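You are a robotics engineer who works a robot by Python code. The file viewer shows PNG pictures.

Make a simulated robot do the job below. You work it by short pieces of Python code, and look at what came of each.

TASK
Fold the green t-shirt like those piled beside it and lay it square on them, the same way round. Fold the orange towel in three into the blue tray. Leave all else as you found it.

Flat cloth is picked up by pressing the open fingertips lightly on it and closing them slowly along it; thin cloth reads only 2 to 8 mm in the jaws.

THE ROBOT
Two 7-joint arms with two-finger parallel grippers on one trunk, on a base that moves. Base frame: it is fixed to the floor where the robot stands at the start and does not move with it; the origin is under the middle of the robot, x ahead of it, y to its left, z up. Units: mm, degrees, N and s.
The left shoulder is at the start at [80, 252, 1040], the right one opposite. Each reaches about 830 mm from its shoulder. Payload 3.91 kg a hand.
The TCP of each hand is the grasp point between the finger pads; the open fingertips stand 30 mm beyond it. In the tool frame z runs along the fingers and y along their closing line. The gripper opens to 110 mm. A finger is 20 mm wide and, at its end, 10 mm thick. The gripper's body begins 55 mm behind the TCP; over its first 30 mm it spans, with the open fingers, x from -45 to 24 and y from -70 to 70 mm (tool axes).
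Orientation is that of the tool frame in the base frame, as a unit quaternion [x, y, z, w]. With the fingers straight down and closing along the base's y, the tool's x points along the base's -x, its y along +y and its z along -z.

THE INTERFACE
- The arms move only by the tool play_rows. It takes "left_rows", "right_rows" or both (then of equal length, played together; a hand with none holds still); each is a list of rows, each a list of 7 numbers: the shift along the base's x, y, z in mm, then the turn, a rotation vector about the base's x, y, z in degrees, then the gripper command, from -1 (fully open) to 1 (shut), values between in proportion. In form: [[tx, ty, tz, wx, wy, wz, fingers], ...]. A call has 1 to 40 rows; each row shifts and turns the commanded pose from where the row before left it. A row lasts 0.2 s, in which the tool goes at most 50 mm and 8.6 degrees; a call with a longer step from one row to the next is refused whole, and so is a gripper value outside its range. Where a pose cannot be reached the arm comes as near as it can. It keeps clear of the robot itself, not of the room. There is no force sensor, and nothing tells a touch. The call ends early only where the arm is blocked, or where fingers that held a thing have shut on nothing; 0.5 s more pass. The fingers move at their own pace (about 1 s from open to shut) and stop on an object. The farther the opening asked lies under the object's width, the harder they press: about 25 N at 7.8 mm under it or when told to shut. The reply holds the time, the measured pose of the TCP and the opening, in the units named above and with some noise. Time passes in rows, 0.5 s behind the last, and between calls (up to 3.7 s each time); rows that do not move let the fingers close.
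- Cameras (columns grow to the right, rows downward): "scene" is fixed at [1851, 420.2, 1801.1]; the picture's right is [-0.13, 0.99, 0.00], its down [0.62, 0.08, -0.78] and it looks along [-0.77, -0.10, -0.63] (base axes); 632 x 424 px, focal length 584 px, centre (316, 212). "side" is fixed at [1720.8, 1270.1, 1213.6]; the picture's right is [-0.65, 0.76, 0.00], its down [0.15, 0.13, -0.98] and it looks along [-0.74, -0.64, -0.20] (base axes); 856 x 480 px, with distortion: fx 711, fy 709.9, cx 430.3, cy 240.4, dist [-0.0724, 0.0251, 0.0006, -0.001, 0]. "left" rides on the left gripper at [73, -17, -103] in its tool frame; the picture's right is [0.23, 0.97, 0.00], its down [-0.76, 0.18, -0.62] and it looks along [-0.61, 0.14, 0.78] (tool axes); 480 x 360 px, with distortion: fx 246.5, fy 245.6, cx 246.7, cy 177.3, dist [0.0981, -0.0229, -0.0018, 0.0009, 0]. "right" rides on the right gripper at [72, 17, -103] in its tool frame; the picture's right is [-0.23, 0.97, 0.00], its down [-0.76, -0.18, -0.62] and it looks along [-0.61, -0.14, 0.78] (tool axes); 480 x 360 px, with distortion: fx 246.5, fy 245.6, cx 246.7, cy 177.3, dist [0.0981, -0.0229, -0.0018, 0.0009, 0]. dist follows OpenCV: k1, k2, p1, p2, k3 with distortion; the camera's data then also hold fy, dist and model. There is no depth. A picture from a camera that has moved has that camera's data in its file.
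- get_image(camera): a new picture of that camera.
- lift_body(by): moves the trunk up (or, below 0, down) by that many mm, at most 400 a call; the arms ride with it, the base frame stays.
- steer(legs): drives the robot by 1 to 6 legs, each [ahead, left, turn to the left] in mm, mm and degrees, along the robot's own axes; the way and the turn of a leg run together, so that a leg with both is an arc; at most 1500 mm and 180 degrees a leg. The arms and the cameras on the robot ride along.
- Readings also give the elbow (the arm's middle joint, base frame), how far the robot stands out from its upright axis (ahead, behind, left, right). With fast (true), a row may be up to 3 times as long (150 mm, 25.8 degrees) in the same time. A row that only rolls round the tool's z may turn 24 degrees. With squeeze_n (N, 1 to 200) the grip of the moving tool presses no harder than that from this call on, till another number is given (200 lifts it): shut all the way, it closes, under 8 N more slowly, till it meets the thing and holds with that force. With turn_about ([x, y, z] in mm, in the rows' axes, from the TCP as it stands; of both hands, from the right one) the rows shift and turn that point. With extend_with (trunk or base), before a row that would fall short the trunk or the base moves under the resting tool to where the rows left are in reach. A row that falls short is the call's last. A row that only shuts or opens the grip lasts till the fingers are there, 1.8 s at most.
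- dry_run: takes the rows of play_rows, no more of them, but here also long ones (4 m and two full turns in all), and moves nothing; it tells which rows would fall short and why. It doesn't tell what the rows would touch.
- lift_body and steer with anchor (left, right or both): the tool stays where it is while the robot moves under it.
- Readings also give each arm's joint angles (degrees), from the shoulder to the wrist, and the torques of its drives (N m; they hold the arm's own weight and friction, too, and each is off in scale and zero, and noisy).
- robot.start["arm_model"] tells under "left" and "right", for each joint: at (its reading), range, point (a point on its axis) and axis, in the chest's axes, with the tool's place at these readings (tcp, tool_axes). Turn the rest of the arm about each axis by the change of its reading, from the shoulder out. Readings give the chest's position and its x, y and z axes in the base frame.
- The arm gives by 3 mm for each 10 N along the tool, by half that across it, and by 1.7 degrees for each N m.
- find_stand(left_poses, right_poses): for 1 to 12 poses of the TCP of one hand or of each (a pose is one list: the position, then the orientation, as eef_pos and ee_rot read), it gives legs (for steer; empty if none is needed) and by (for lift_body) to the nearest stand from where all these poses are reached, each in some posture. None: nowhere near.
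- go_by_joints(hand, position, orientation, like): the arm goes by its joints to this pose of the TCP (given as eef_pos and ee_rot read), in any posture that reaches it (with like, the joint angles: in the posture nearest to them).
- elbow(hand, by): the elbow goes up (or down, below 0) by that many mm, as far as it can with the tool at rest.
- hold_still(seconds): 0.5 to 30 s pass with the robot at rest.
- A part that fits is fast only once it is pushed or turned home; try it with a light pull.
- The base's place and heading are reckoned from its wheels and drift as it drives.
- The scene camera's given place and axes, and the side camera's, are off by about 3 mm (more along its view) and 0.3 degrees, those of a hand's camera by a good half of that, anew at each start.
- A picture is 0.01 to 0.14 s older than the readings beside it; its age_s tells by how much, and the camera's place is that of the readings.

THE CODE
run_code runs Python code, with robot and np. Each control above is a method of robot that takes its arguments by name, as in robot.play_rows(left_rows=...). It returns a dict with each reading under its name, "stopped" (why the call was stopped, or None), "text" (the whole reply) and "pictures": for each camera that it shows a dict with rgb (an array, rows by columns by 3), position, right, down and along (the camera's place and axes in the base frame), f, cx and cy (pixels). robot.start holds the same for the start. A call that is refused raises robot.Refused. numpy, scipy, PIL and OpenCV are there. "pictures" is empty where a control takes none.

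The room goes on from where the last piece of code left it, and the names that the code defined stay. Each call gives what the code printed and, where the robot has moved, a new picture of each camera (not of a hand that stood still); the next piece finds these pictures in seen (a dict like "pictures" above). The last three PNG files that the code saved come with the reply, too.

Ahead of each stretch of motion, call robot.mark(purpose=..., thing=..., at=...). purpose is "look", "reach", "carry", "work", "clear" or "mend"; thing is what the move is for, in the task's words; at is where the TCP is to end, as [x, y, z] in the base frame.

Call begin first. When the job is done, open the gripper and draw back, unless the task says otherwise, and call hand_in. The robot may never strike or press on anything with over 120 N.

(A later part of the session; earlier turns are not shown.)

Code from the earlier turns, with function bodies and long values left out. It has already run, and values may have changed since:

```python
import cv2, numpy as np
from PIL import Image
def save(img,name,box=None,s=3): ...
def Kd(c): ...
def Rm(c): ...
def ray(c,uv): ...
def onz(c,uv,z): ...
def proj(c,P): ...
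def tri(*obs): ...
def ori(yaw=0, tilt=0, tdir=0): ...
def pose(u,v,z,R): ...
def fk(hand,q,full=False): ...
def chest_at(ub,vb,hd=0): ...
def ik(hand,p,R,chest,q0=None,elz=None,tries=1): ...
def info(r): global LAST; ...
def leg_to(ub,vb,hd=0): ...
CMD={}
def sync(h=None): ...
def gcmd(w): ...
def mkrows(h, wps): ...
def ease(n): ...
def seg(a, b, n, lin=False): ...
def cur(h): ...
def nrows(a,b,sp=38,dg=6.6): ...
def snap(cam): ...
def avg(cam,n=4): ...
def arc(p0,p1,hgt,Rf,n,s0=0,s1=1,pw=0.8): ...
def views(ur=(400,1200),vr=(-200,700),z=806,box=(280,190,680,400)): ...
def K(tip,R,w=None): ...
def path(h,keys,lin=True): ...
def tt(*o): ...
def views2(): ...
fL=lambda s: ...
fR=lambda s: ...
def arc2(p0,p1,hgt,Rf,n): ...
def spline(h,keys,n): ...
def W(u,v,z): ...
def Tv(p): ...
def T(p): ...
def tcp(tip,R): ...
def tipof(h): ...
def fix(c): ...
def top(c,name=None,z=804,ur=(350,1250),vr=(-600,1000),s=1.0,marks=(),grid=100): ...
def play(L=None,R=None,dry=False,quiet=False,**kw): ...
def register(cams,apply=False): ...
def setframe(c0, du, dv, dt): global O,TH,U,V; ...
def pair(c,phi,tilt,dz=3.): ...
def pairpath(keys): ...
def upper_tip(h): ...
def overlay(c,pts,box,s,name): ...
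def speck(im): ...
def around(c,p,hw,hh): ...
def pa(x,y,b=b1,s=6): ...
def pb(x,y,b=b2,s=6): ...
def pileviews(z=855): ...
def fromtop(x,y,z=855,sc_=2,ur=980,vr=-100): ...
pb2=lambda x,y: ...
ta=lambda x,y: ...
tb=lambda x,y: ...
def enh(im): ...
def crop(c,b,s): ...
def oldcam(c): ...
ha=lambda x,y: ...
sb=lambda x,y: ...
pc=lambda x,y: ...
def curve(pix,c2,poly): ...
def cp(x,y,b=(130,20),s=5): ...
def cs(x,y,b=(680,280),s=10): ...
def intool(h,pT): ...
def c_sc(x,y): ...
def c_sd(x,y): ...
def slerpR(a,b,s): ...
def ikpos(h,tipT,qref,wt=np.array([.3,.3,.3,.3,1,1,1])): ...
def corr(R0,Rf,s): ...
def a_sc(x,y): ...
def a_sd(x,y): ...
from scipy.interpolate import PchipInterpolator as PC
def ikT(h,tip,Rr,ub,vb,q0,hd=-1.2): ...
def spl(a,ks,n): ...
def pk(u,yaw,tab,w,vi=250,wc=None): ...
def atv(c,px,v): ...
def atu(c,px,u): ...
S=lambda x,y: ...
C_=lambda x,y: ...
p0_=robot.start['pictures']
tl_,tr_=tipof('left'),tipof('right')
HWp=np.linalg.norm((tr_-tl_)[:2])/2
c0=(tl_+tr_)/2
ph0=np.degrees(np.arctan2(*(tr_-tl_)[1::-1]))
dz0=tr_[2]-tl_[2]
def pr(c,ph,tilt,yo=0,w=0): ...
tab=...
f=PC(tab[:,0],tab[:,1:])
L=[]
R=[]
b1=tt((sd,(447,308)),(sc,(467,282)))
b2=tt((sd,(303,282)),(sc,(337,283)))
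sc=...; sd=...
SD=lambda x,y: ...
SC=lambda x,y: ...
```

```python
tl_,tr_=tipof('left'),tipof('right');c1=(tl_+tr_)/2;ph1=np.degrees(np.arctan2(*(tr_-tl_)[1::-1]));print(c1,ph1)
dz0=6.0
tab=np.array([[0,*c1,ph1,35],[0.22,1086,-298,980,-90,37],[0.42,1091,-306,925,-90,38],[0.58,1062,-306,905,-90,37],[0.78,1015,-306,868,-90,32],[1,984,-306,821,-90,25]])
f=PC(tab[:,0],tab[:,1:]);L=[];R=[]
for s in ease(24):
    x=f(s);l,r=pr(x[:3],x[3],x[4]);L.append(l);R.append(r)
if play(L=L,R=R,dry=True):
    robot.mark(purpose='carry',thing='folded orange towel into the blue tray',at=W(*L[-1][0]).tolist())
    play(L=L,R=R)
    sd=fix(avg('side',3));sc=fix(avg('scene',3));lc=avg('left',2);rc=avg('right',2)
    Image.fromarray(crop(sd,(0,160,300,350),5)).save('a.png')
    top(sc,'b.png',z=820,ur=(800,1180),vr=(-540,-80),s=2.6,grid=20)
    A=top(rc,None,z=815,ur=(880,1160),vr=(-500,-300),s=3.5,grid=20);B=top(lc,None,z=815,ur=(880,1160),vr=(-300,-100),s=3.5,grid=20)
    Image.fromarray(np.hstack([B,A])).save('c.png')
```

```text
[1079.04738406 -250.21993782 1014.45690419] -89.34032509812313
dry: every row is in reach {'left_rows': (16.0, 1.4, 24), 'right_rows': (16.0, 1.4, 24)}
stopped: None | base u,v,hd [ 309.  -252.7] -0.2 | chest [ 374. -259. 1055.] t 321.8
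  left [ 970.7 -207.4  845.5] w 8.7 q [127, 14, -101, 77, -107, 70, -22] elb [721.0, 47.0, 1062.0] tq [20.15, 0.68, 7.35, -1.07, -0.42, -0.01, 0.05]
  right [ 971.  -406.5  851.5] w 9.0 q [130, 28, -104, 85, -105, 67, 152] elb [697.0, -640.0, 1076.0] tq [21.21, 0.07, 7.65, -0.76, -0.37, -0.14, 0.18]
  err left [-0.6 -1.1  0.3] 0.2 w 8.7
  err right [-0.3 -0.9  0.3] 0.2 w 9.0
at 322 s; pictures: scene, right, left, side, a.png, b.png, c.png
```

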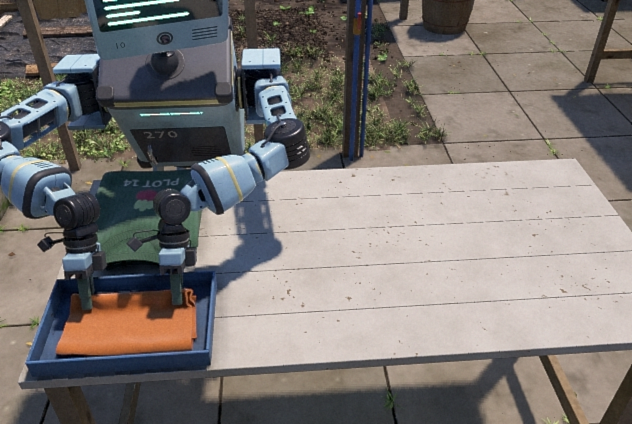

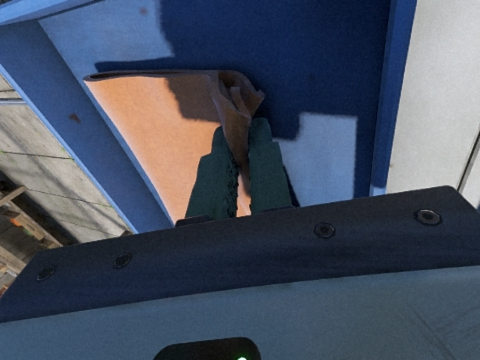

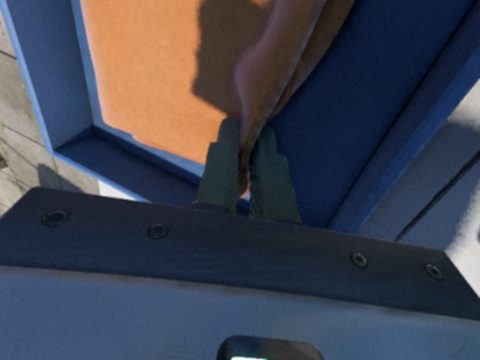

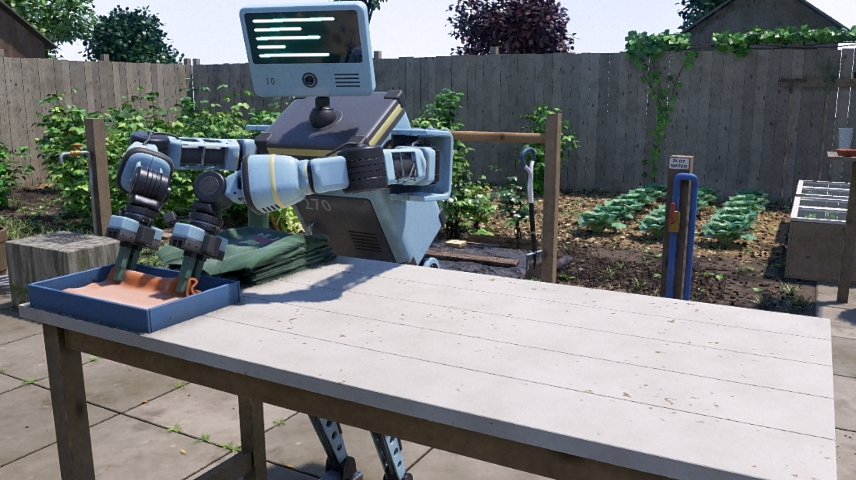

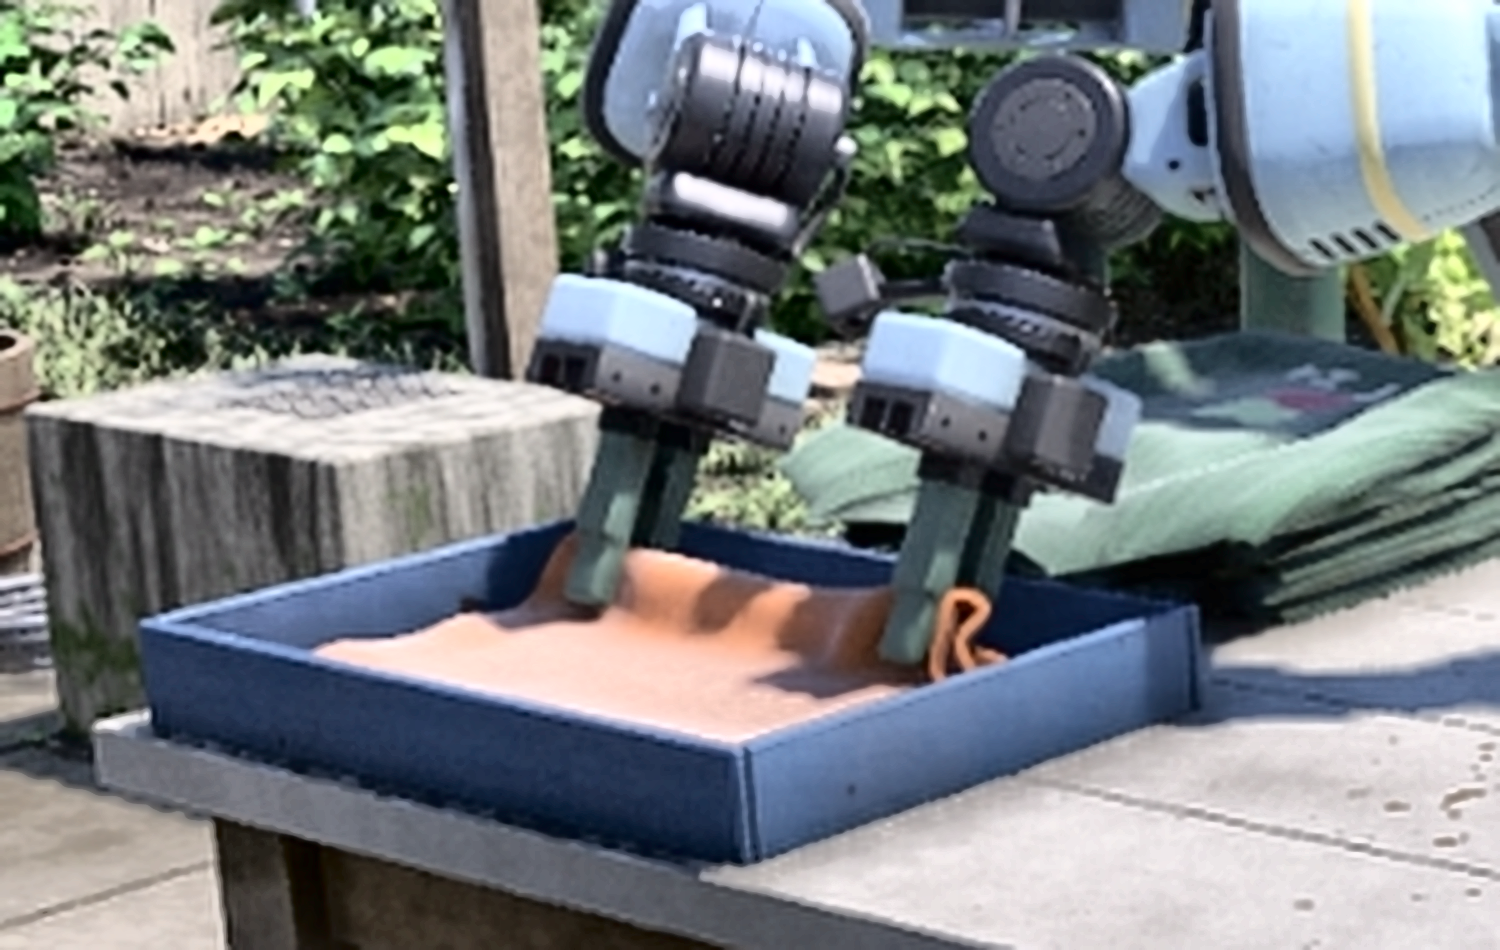

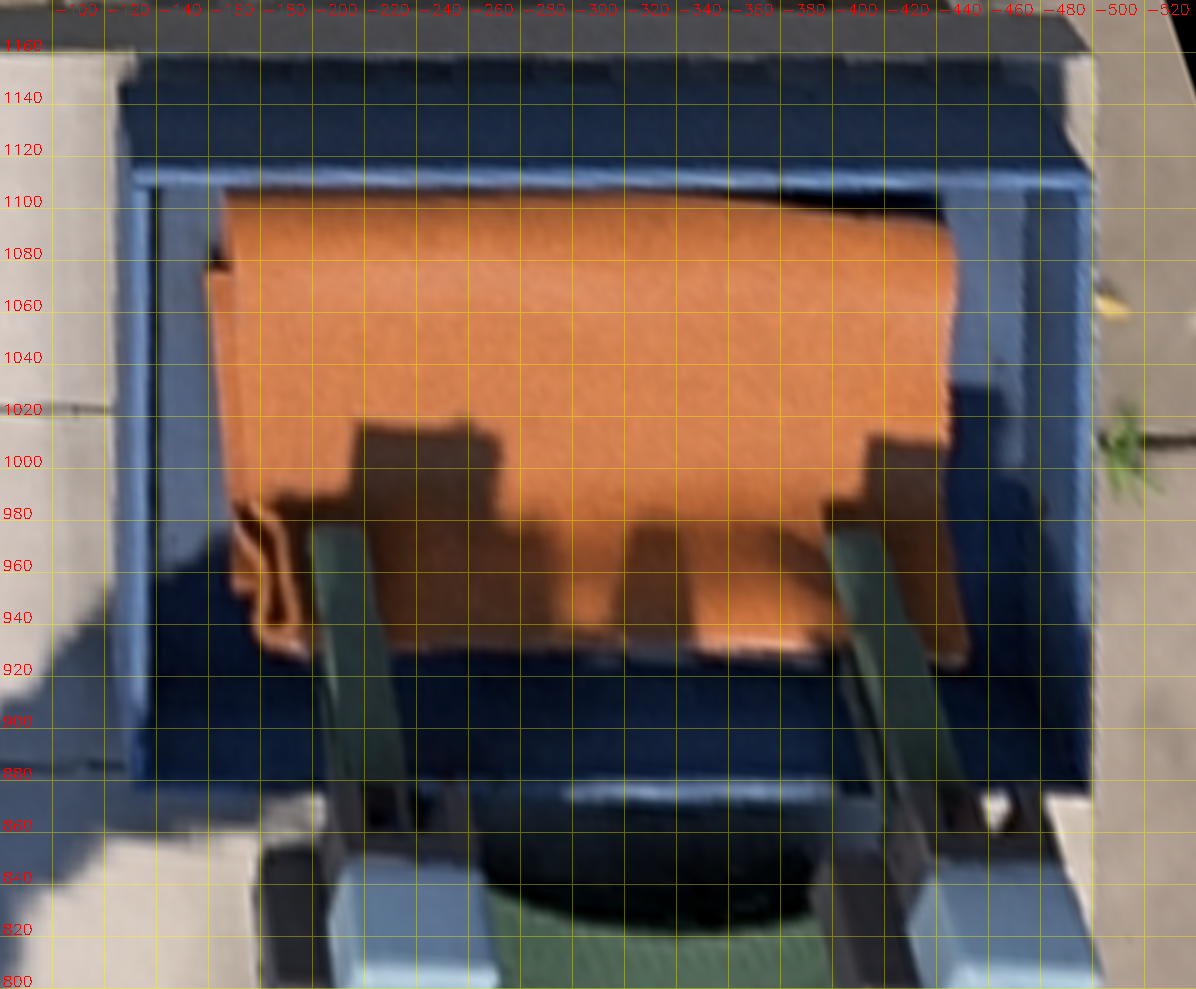

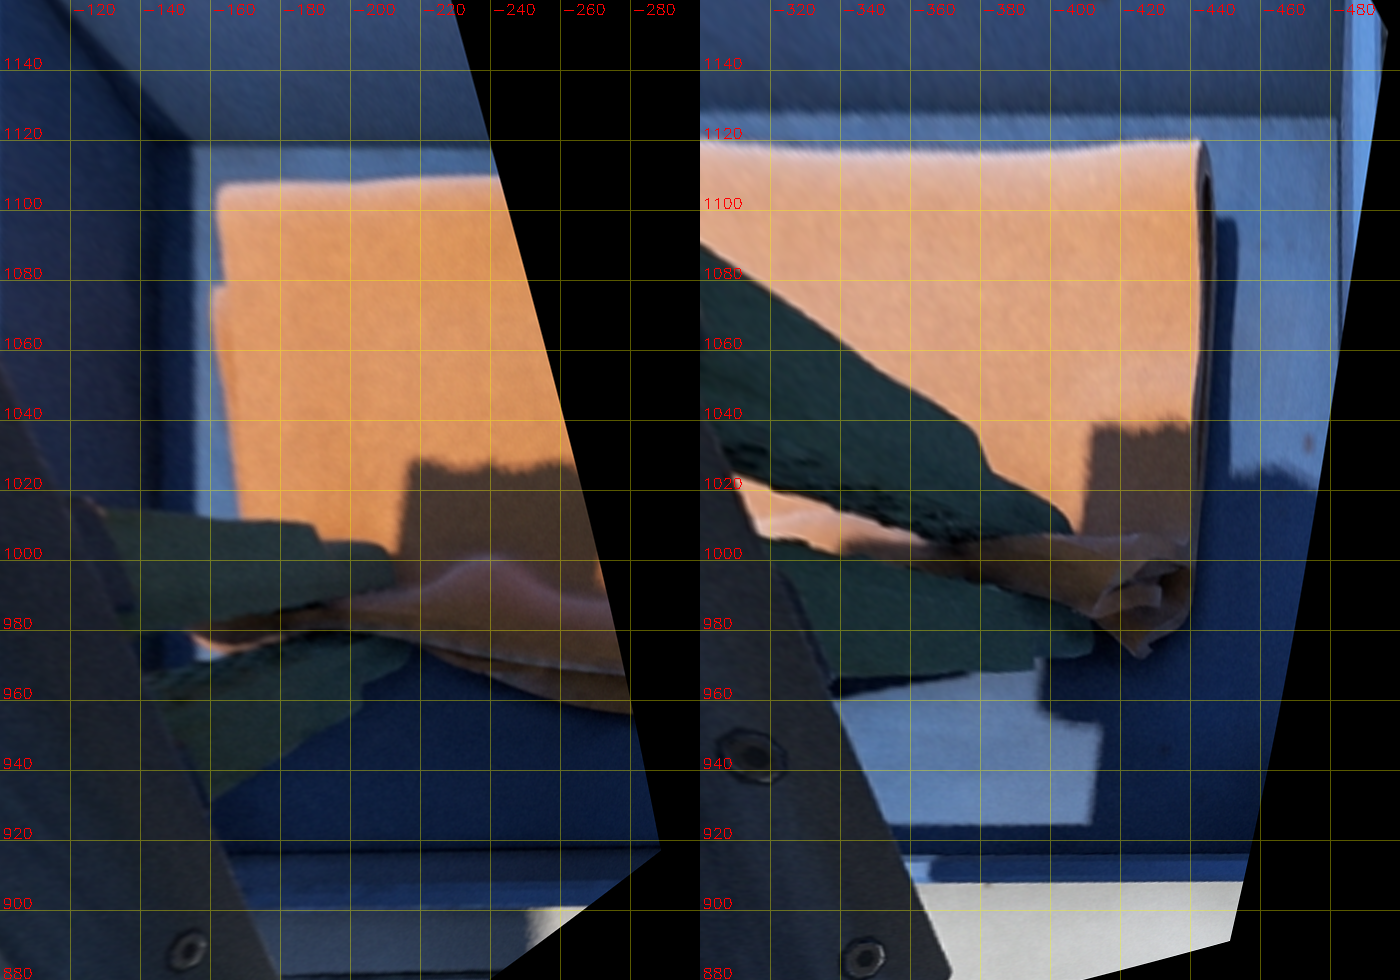

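```python
def rel(v,z,w,th,ui=988):
    c=np.array([ui-w/2*np.cos(np.radians(th)),v,z-w/2*np.sin(np.radians(th))]);return K(c,ori(-270,th,0),w)
vl,vr_=tipof('left')[1],tipof('right')[1]
L=[];R=[]
for w,th in zip(np.linspace(9,46,6)[1:],np.linspace(25,14,6)[1:]):
    L.append(rel(vl,819,w,th));R.append(rel(vr_,825,w,th))
L.append(L[-1]);R.append(R[-1])
L+=spl(L[-1],[K((957,vl,850),ori(-270,14,0),50),K((915,vl+10,940),ori(-270,14,0),60),K((800,vl+45,1030),ori(-270,16,0),80)],14)
R+=spl(R[-1],[K((957,vr_,856),ori(-270,14,0),50),K((915,vr_-10,946),ori(-270,14,0),60),K((800,vr_-45,1036),ori(-270,16,0),80)],14)
if play(L=L,R=R,dry=True):
    robot.mark(purpose='clear',thing='folded orange towel in the blue tray',at=W(*L[-1][0]).tolist())
    play(L=L,R=R)
    sd=fix(avg('side',3));sc=fix(avg('scene',4))
    Image.fromarray(crop(sd,(0,200,360,350),4.5)).save('a.png')
    top(sc,'b.png',z=820,ur=(800,1180),vr=(-540,-80),s=2.6,grid=20)
    save(sc['rgb'],'c.png',(0,150,250,400),6)
```

```text
dry: every row is in reach {'left_rows': (33.9, 2.2, 20), 'right_rows': (33.9, 2.2, 20)}
stopped: None | base u,v,hd [ 309.  -252.7] -0.2 | chest [ 374. -259. 1054.] t 326.6
  left [ 791.1 -162.3 1059.5] w 80.4 q [150, 30, -86, 107, -78, 96, -12] elb [663.0, 131.0, 1181.0] tq [14.73, 0.11, 6.66, -3.41, -0.56, -0.01, 0.09]
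  right [ 791.2 -451.9 1064.9] w 80.4 q [155, 44, -91, 112, -76, 95, 158] elb [611.0, -724.0, 1177.0] tq [14.75, -4.03, 6.28, -3.06, -0.36, 0.01, 0.14]
  err left [-0.7 -1.   0.7] 0.1 w 80.4
  err right [-0.6 -1.3  0.1] 0.1 w 80.4
at 327 s; pictures: scene, right, left, side, a.png, b.png, c.png
```

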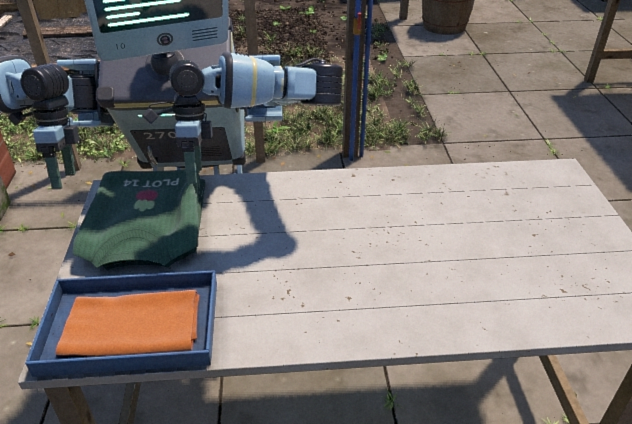

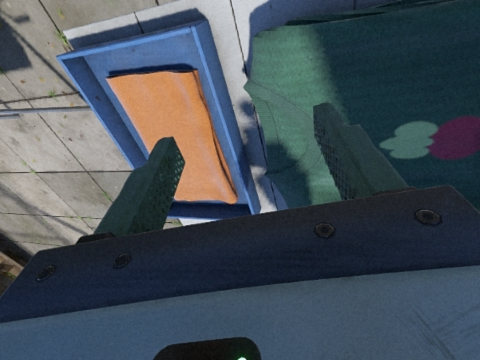

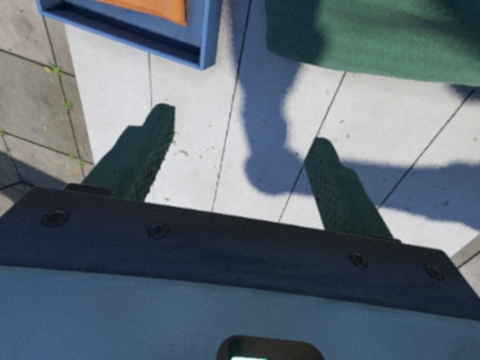

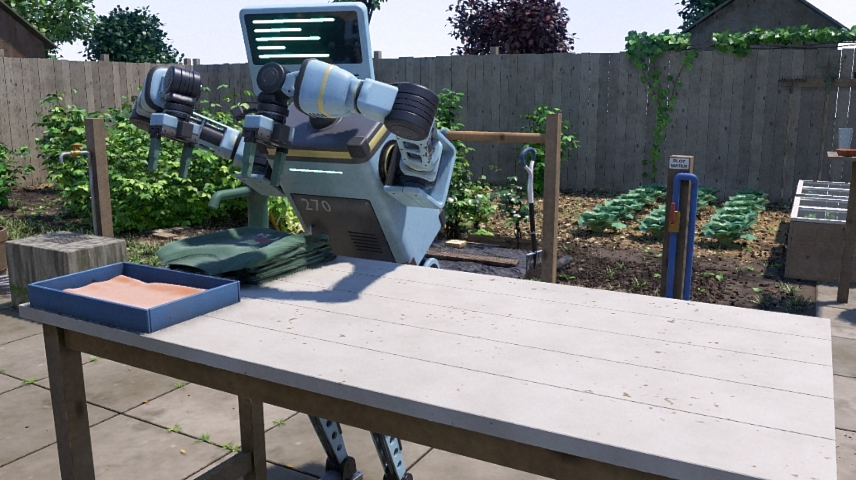

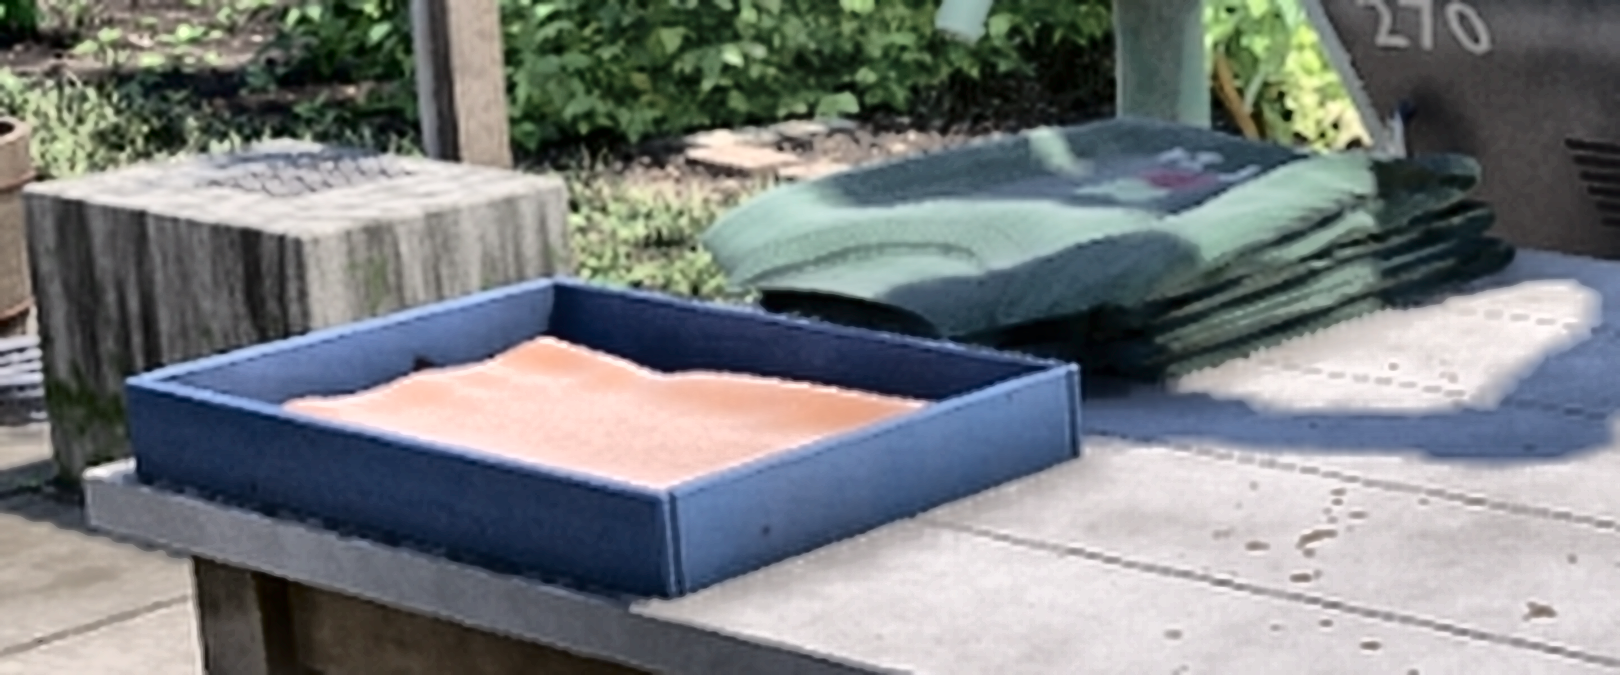

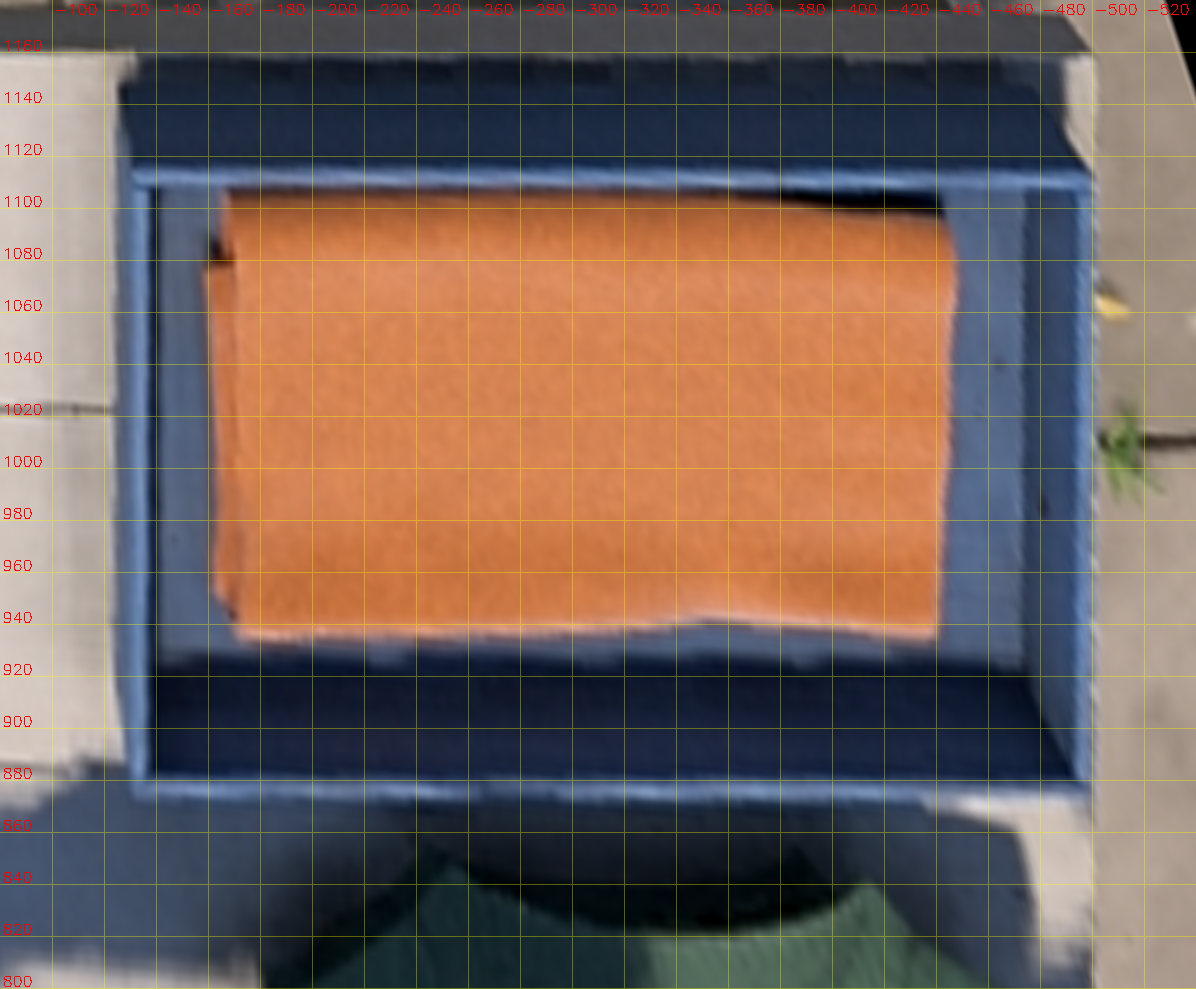

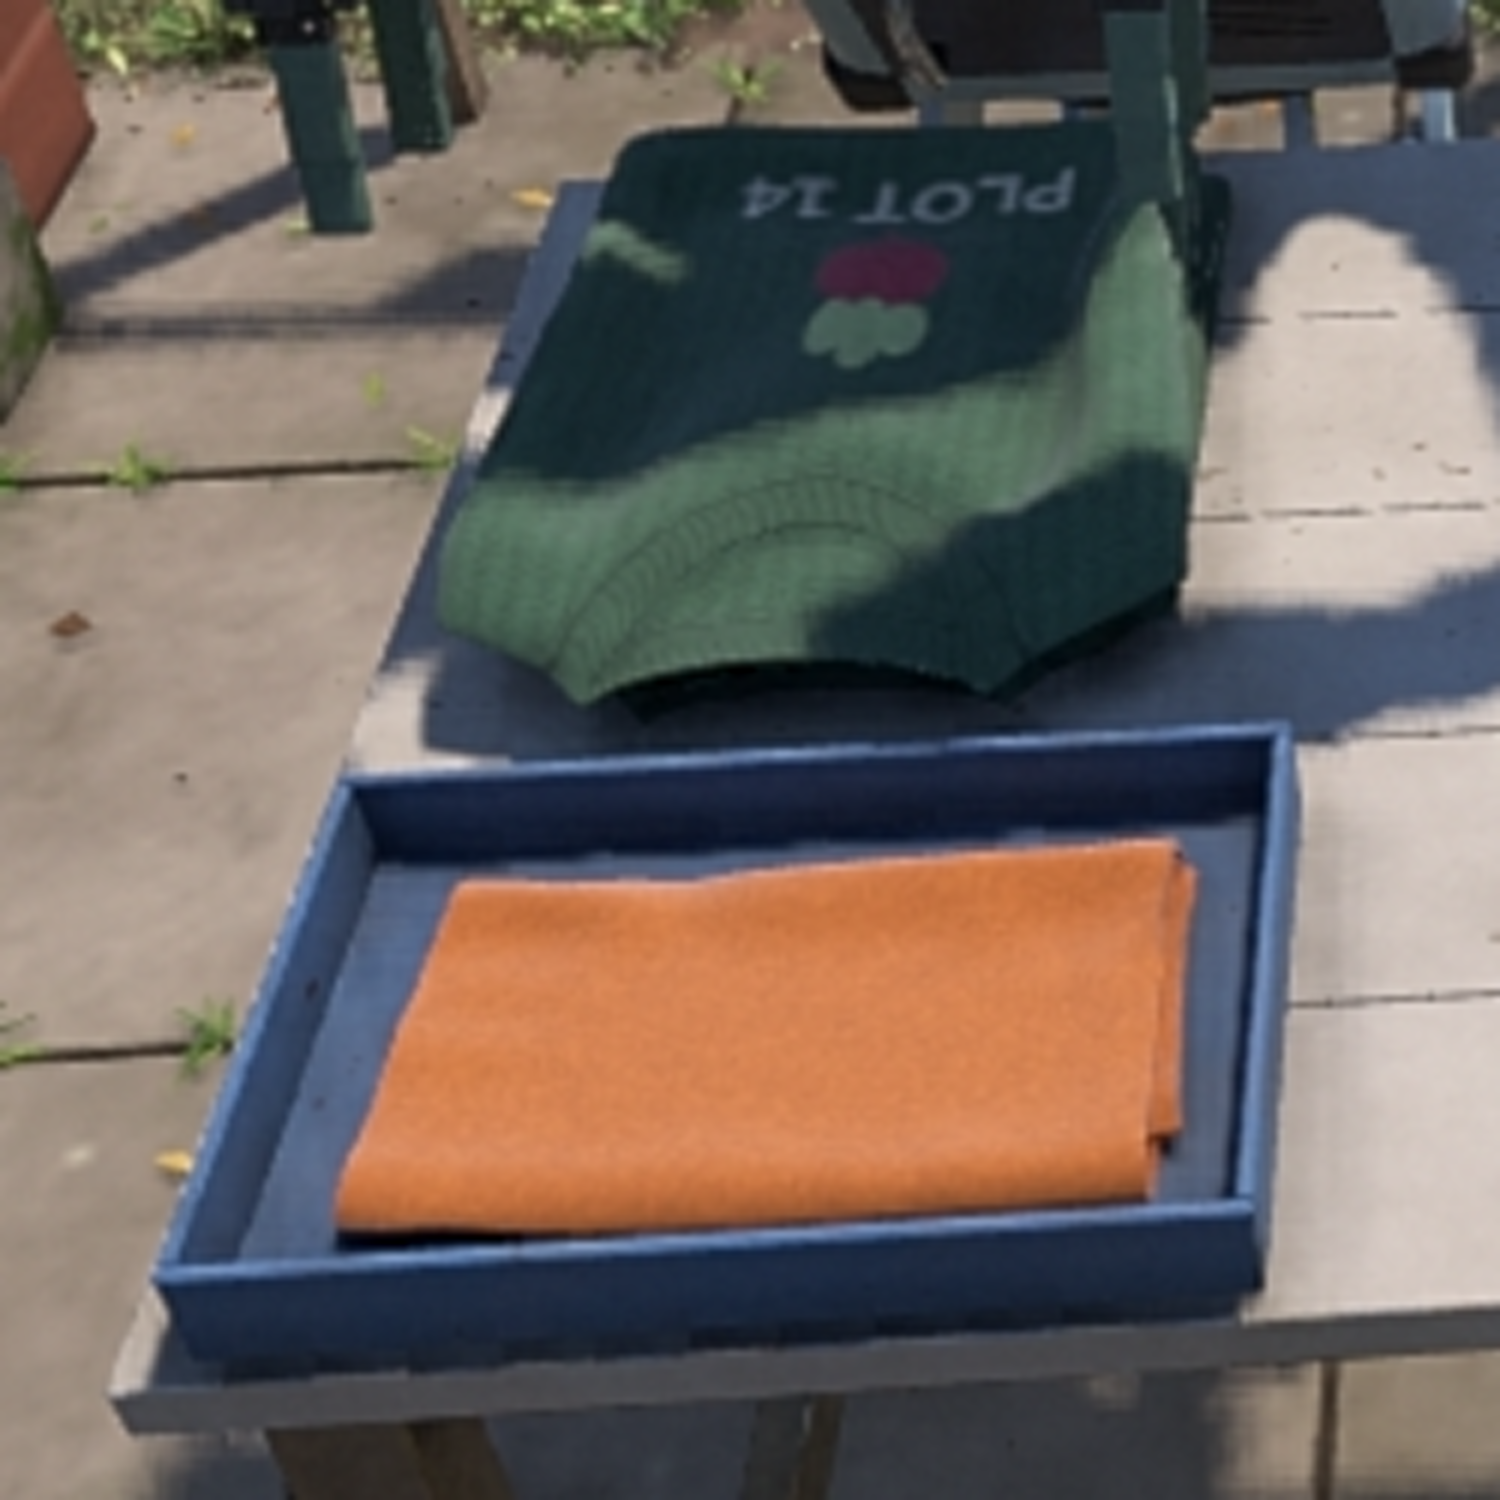

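```python
rc=avg('right',6);lc=avg('left',4)
Image.fromarray(crop(rc,(50,10,290,230),6)).save('a.png')
s0=fix(p0_['scene']) if False else p0_['scene']
A=cv2.resize(p0_['scene']['rgb'][150:400,0:250],None,fx=3.6,fy=3.6,interpolation=cv2.INTER_CUBIC);B=cv2.resize(sc['rgb'][150:400,0:250],None,fx=3.6,fy=3.6,interpolation=cv2.INTER_CUBIC)
Image.fromarray(np.hstack([A,B])).save('b.png')
A=cv2.resize(p0_['scene']['rgb'],None,fx=1.5,fy=1.5);B=cv2.resize(sc['rgb'],None,fx=1.5,fy=1.5)
Image.fromarray(np.hstack([A,B])).save('c.png')
```

```text
at 327 s; pictures: a.png, b.png, c.png
```

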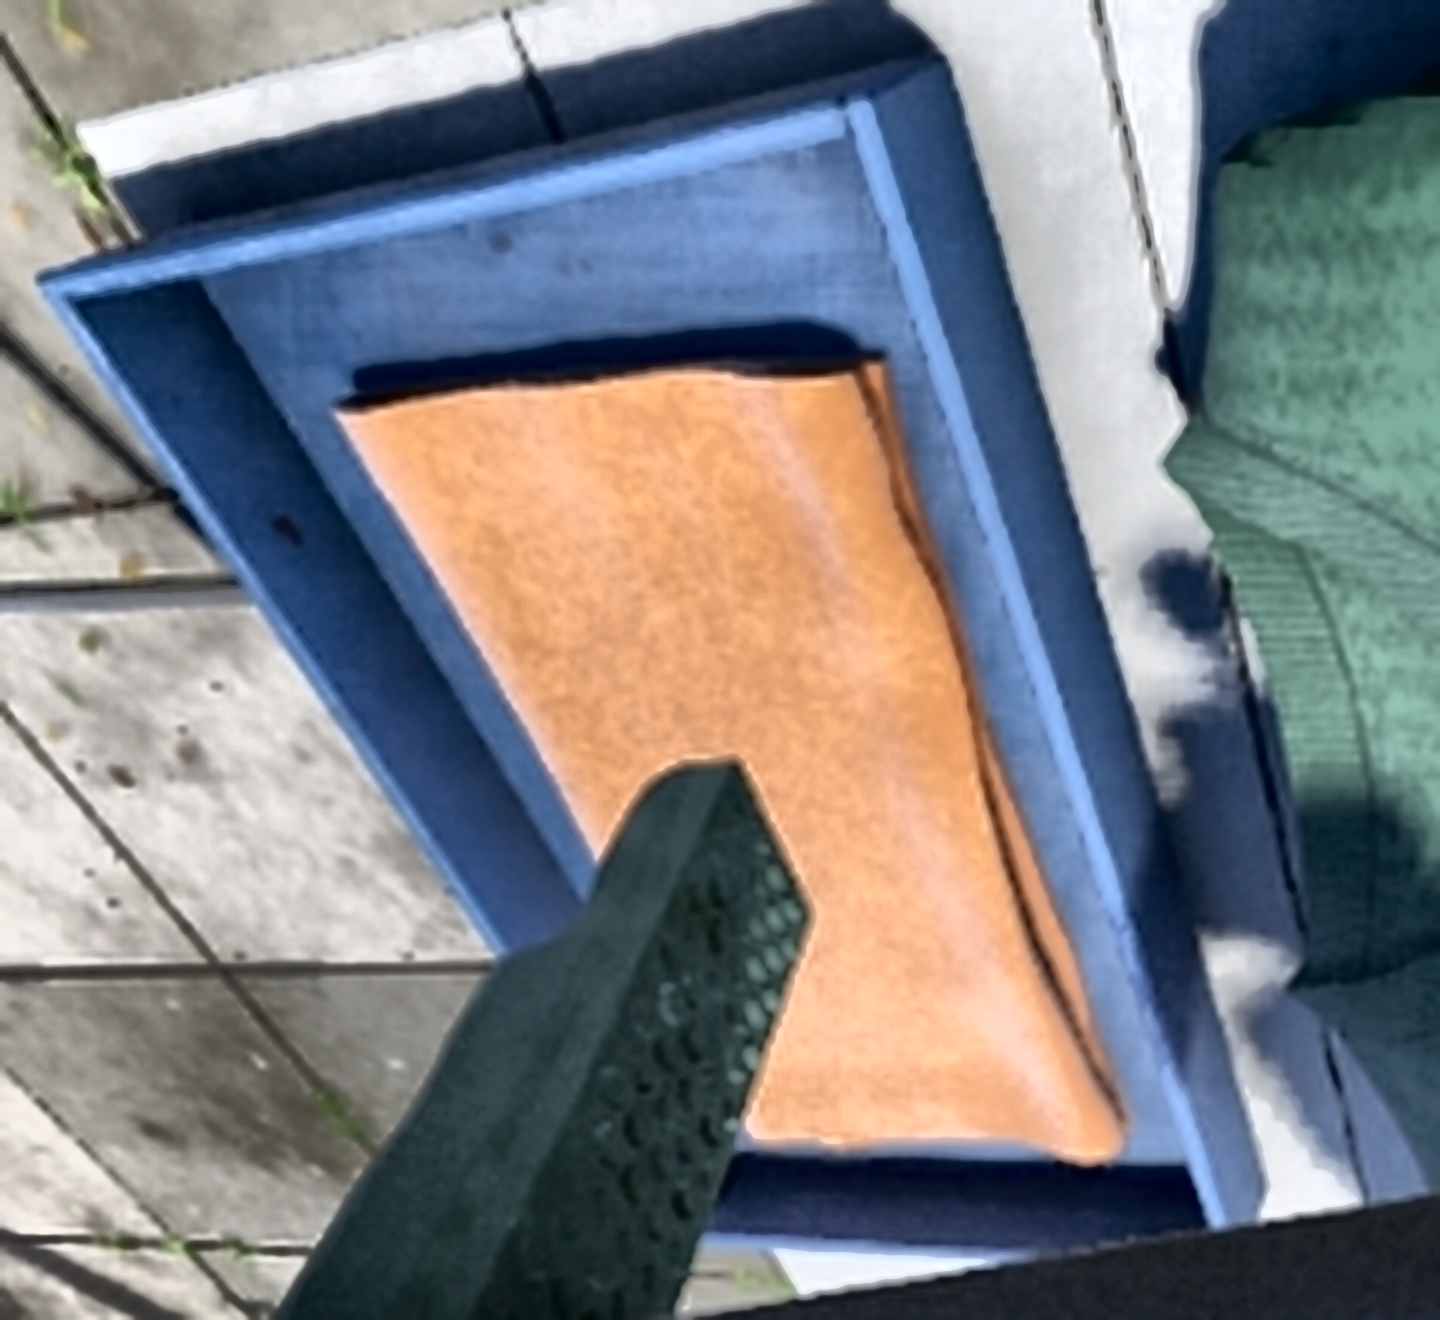

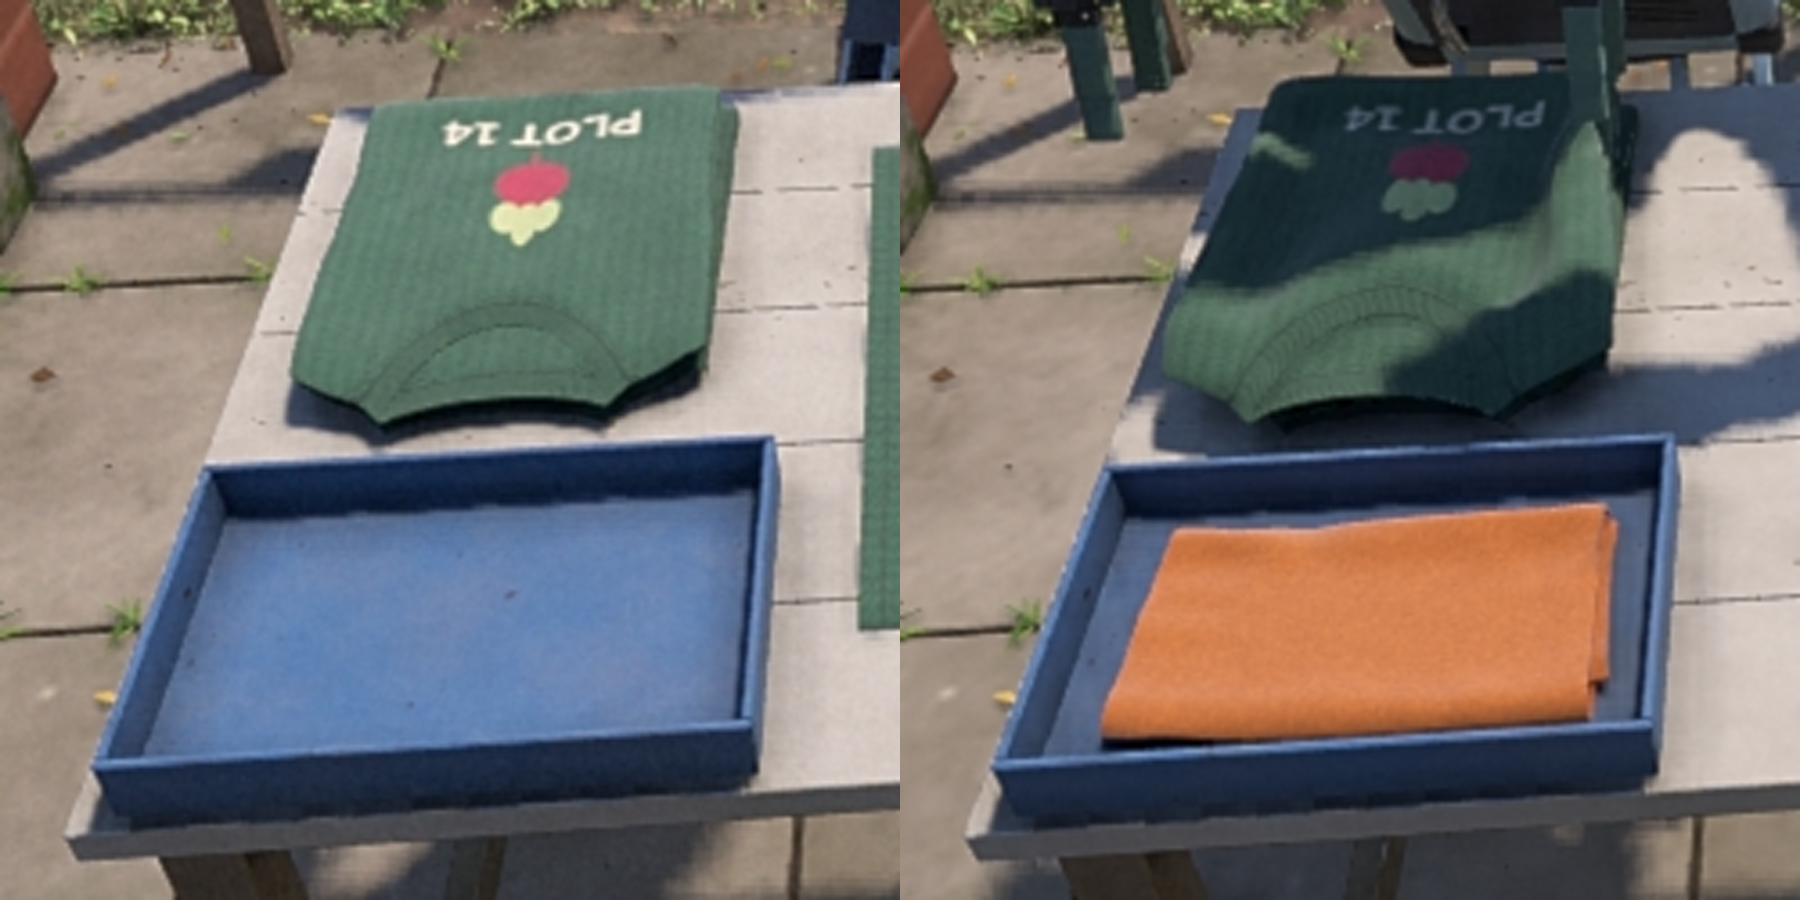

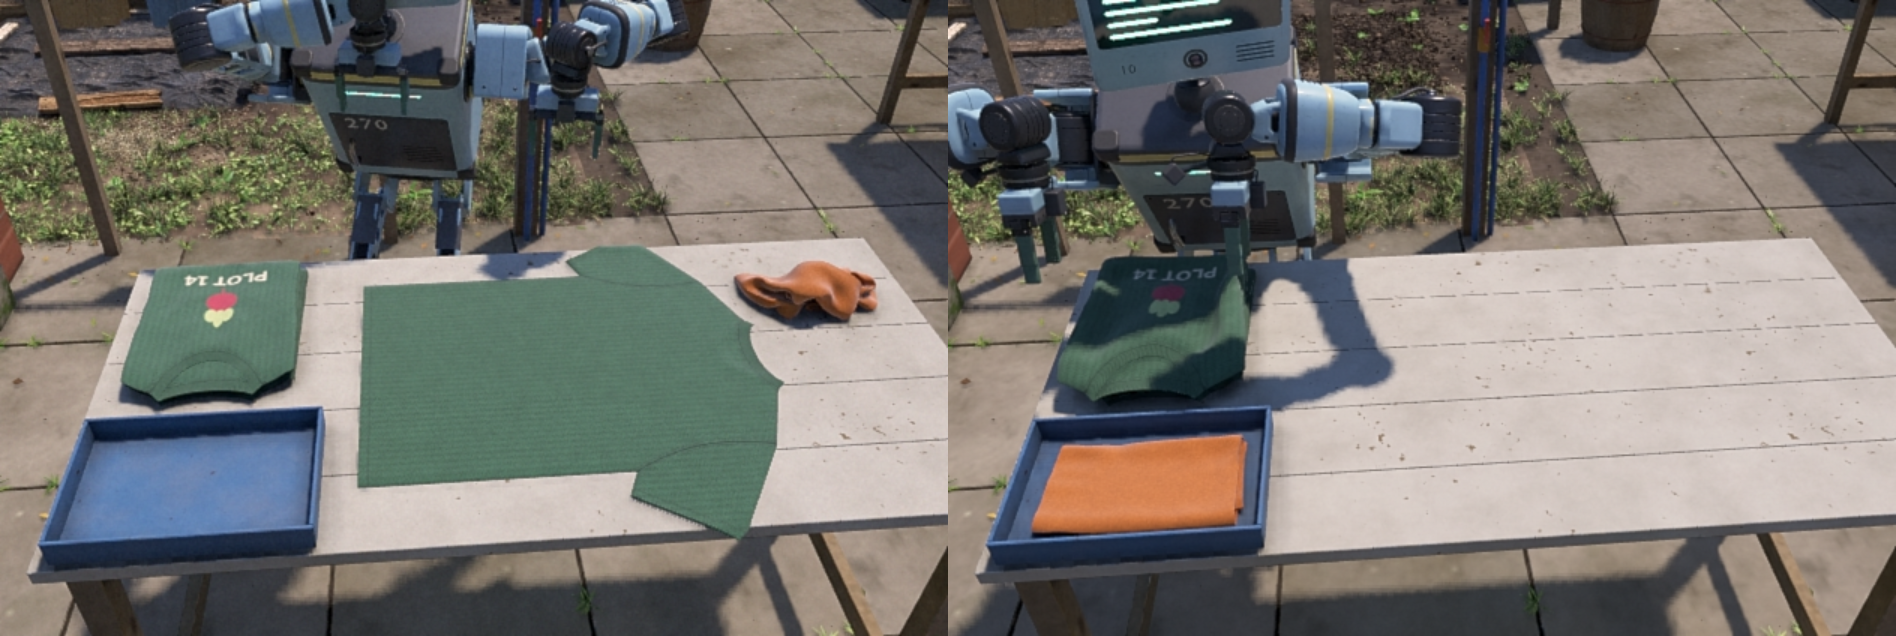

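Request:
hand_in()

```text
Handed in.
```

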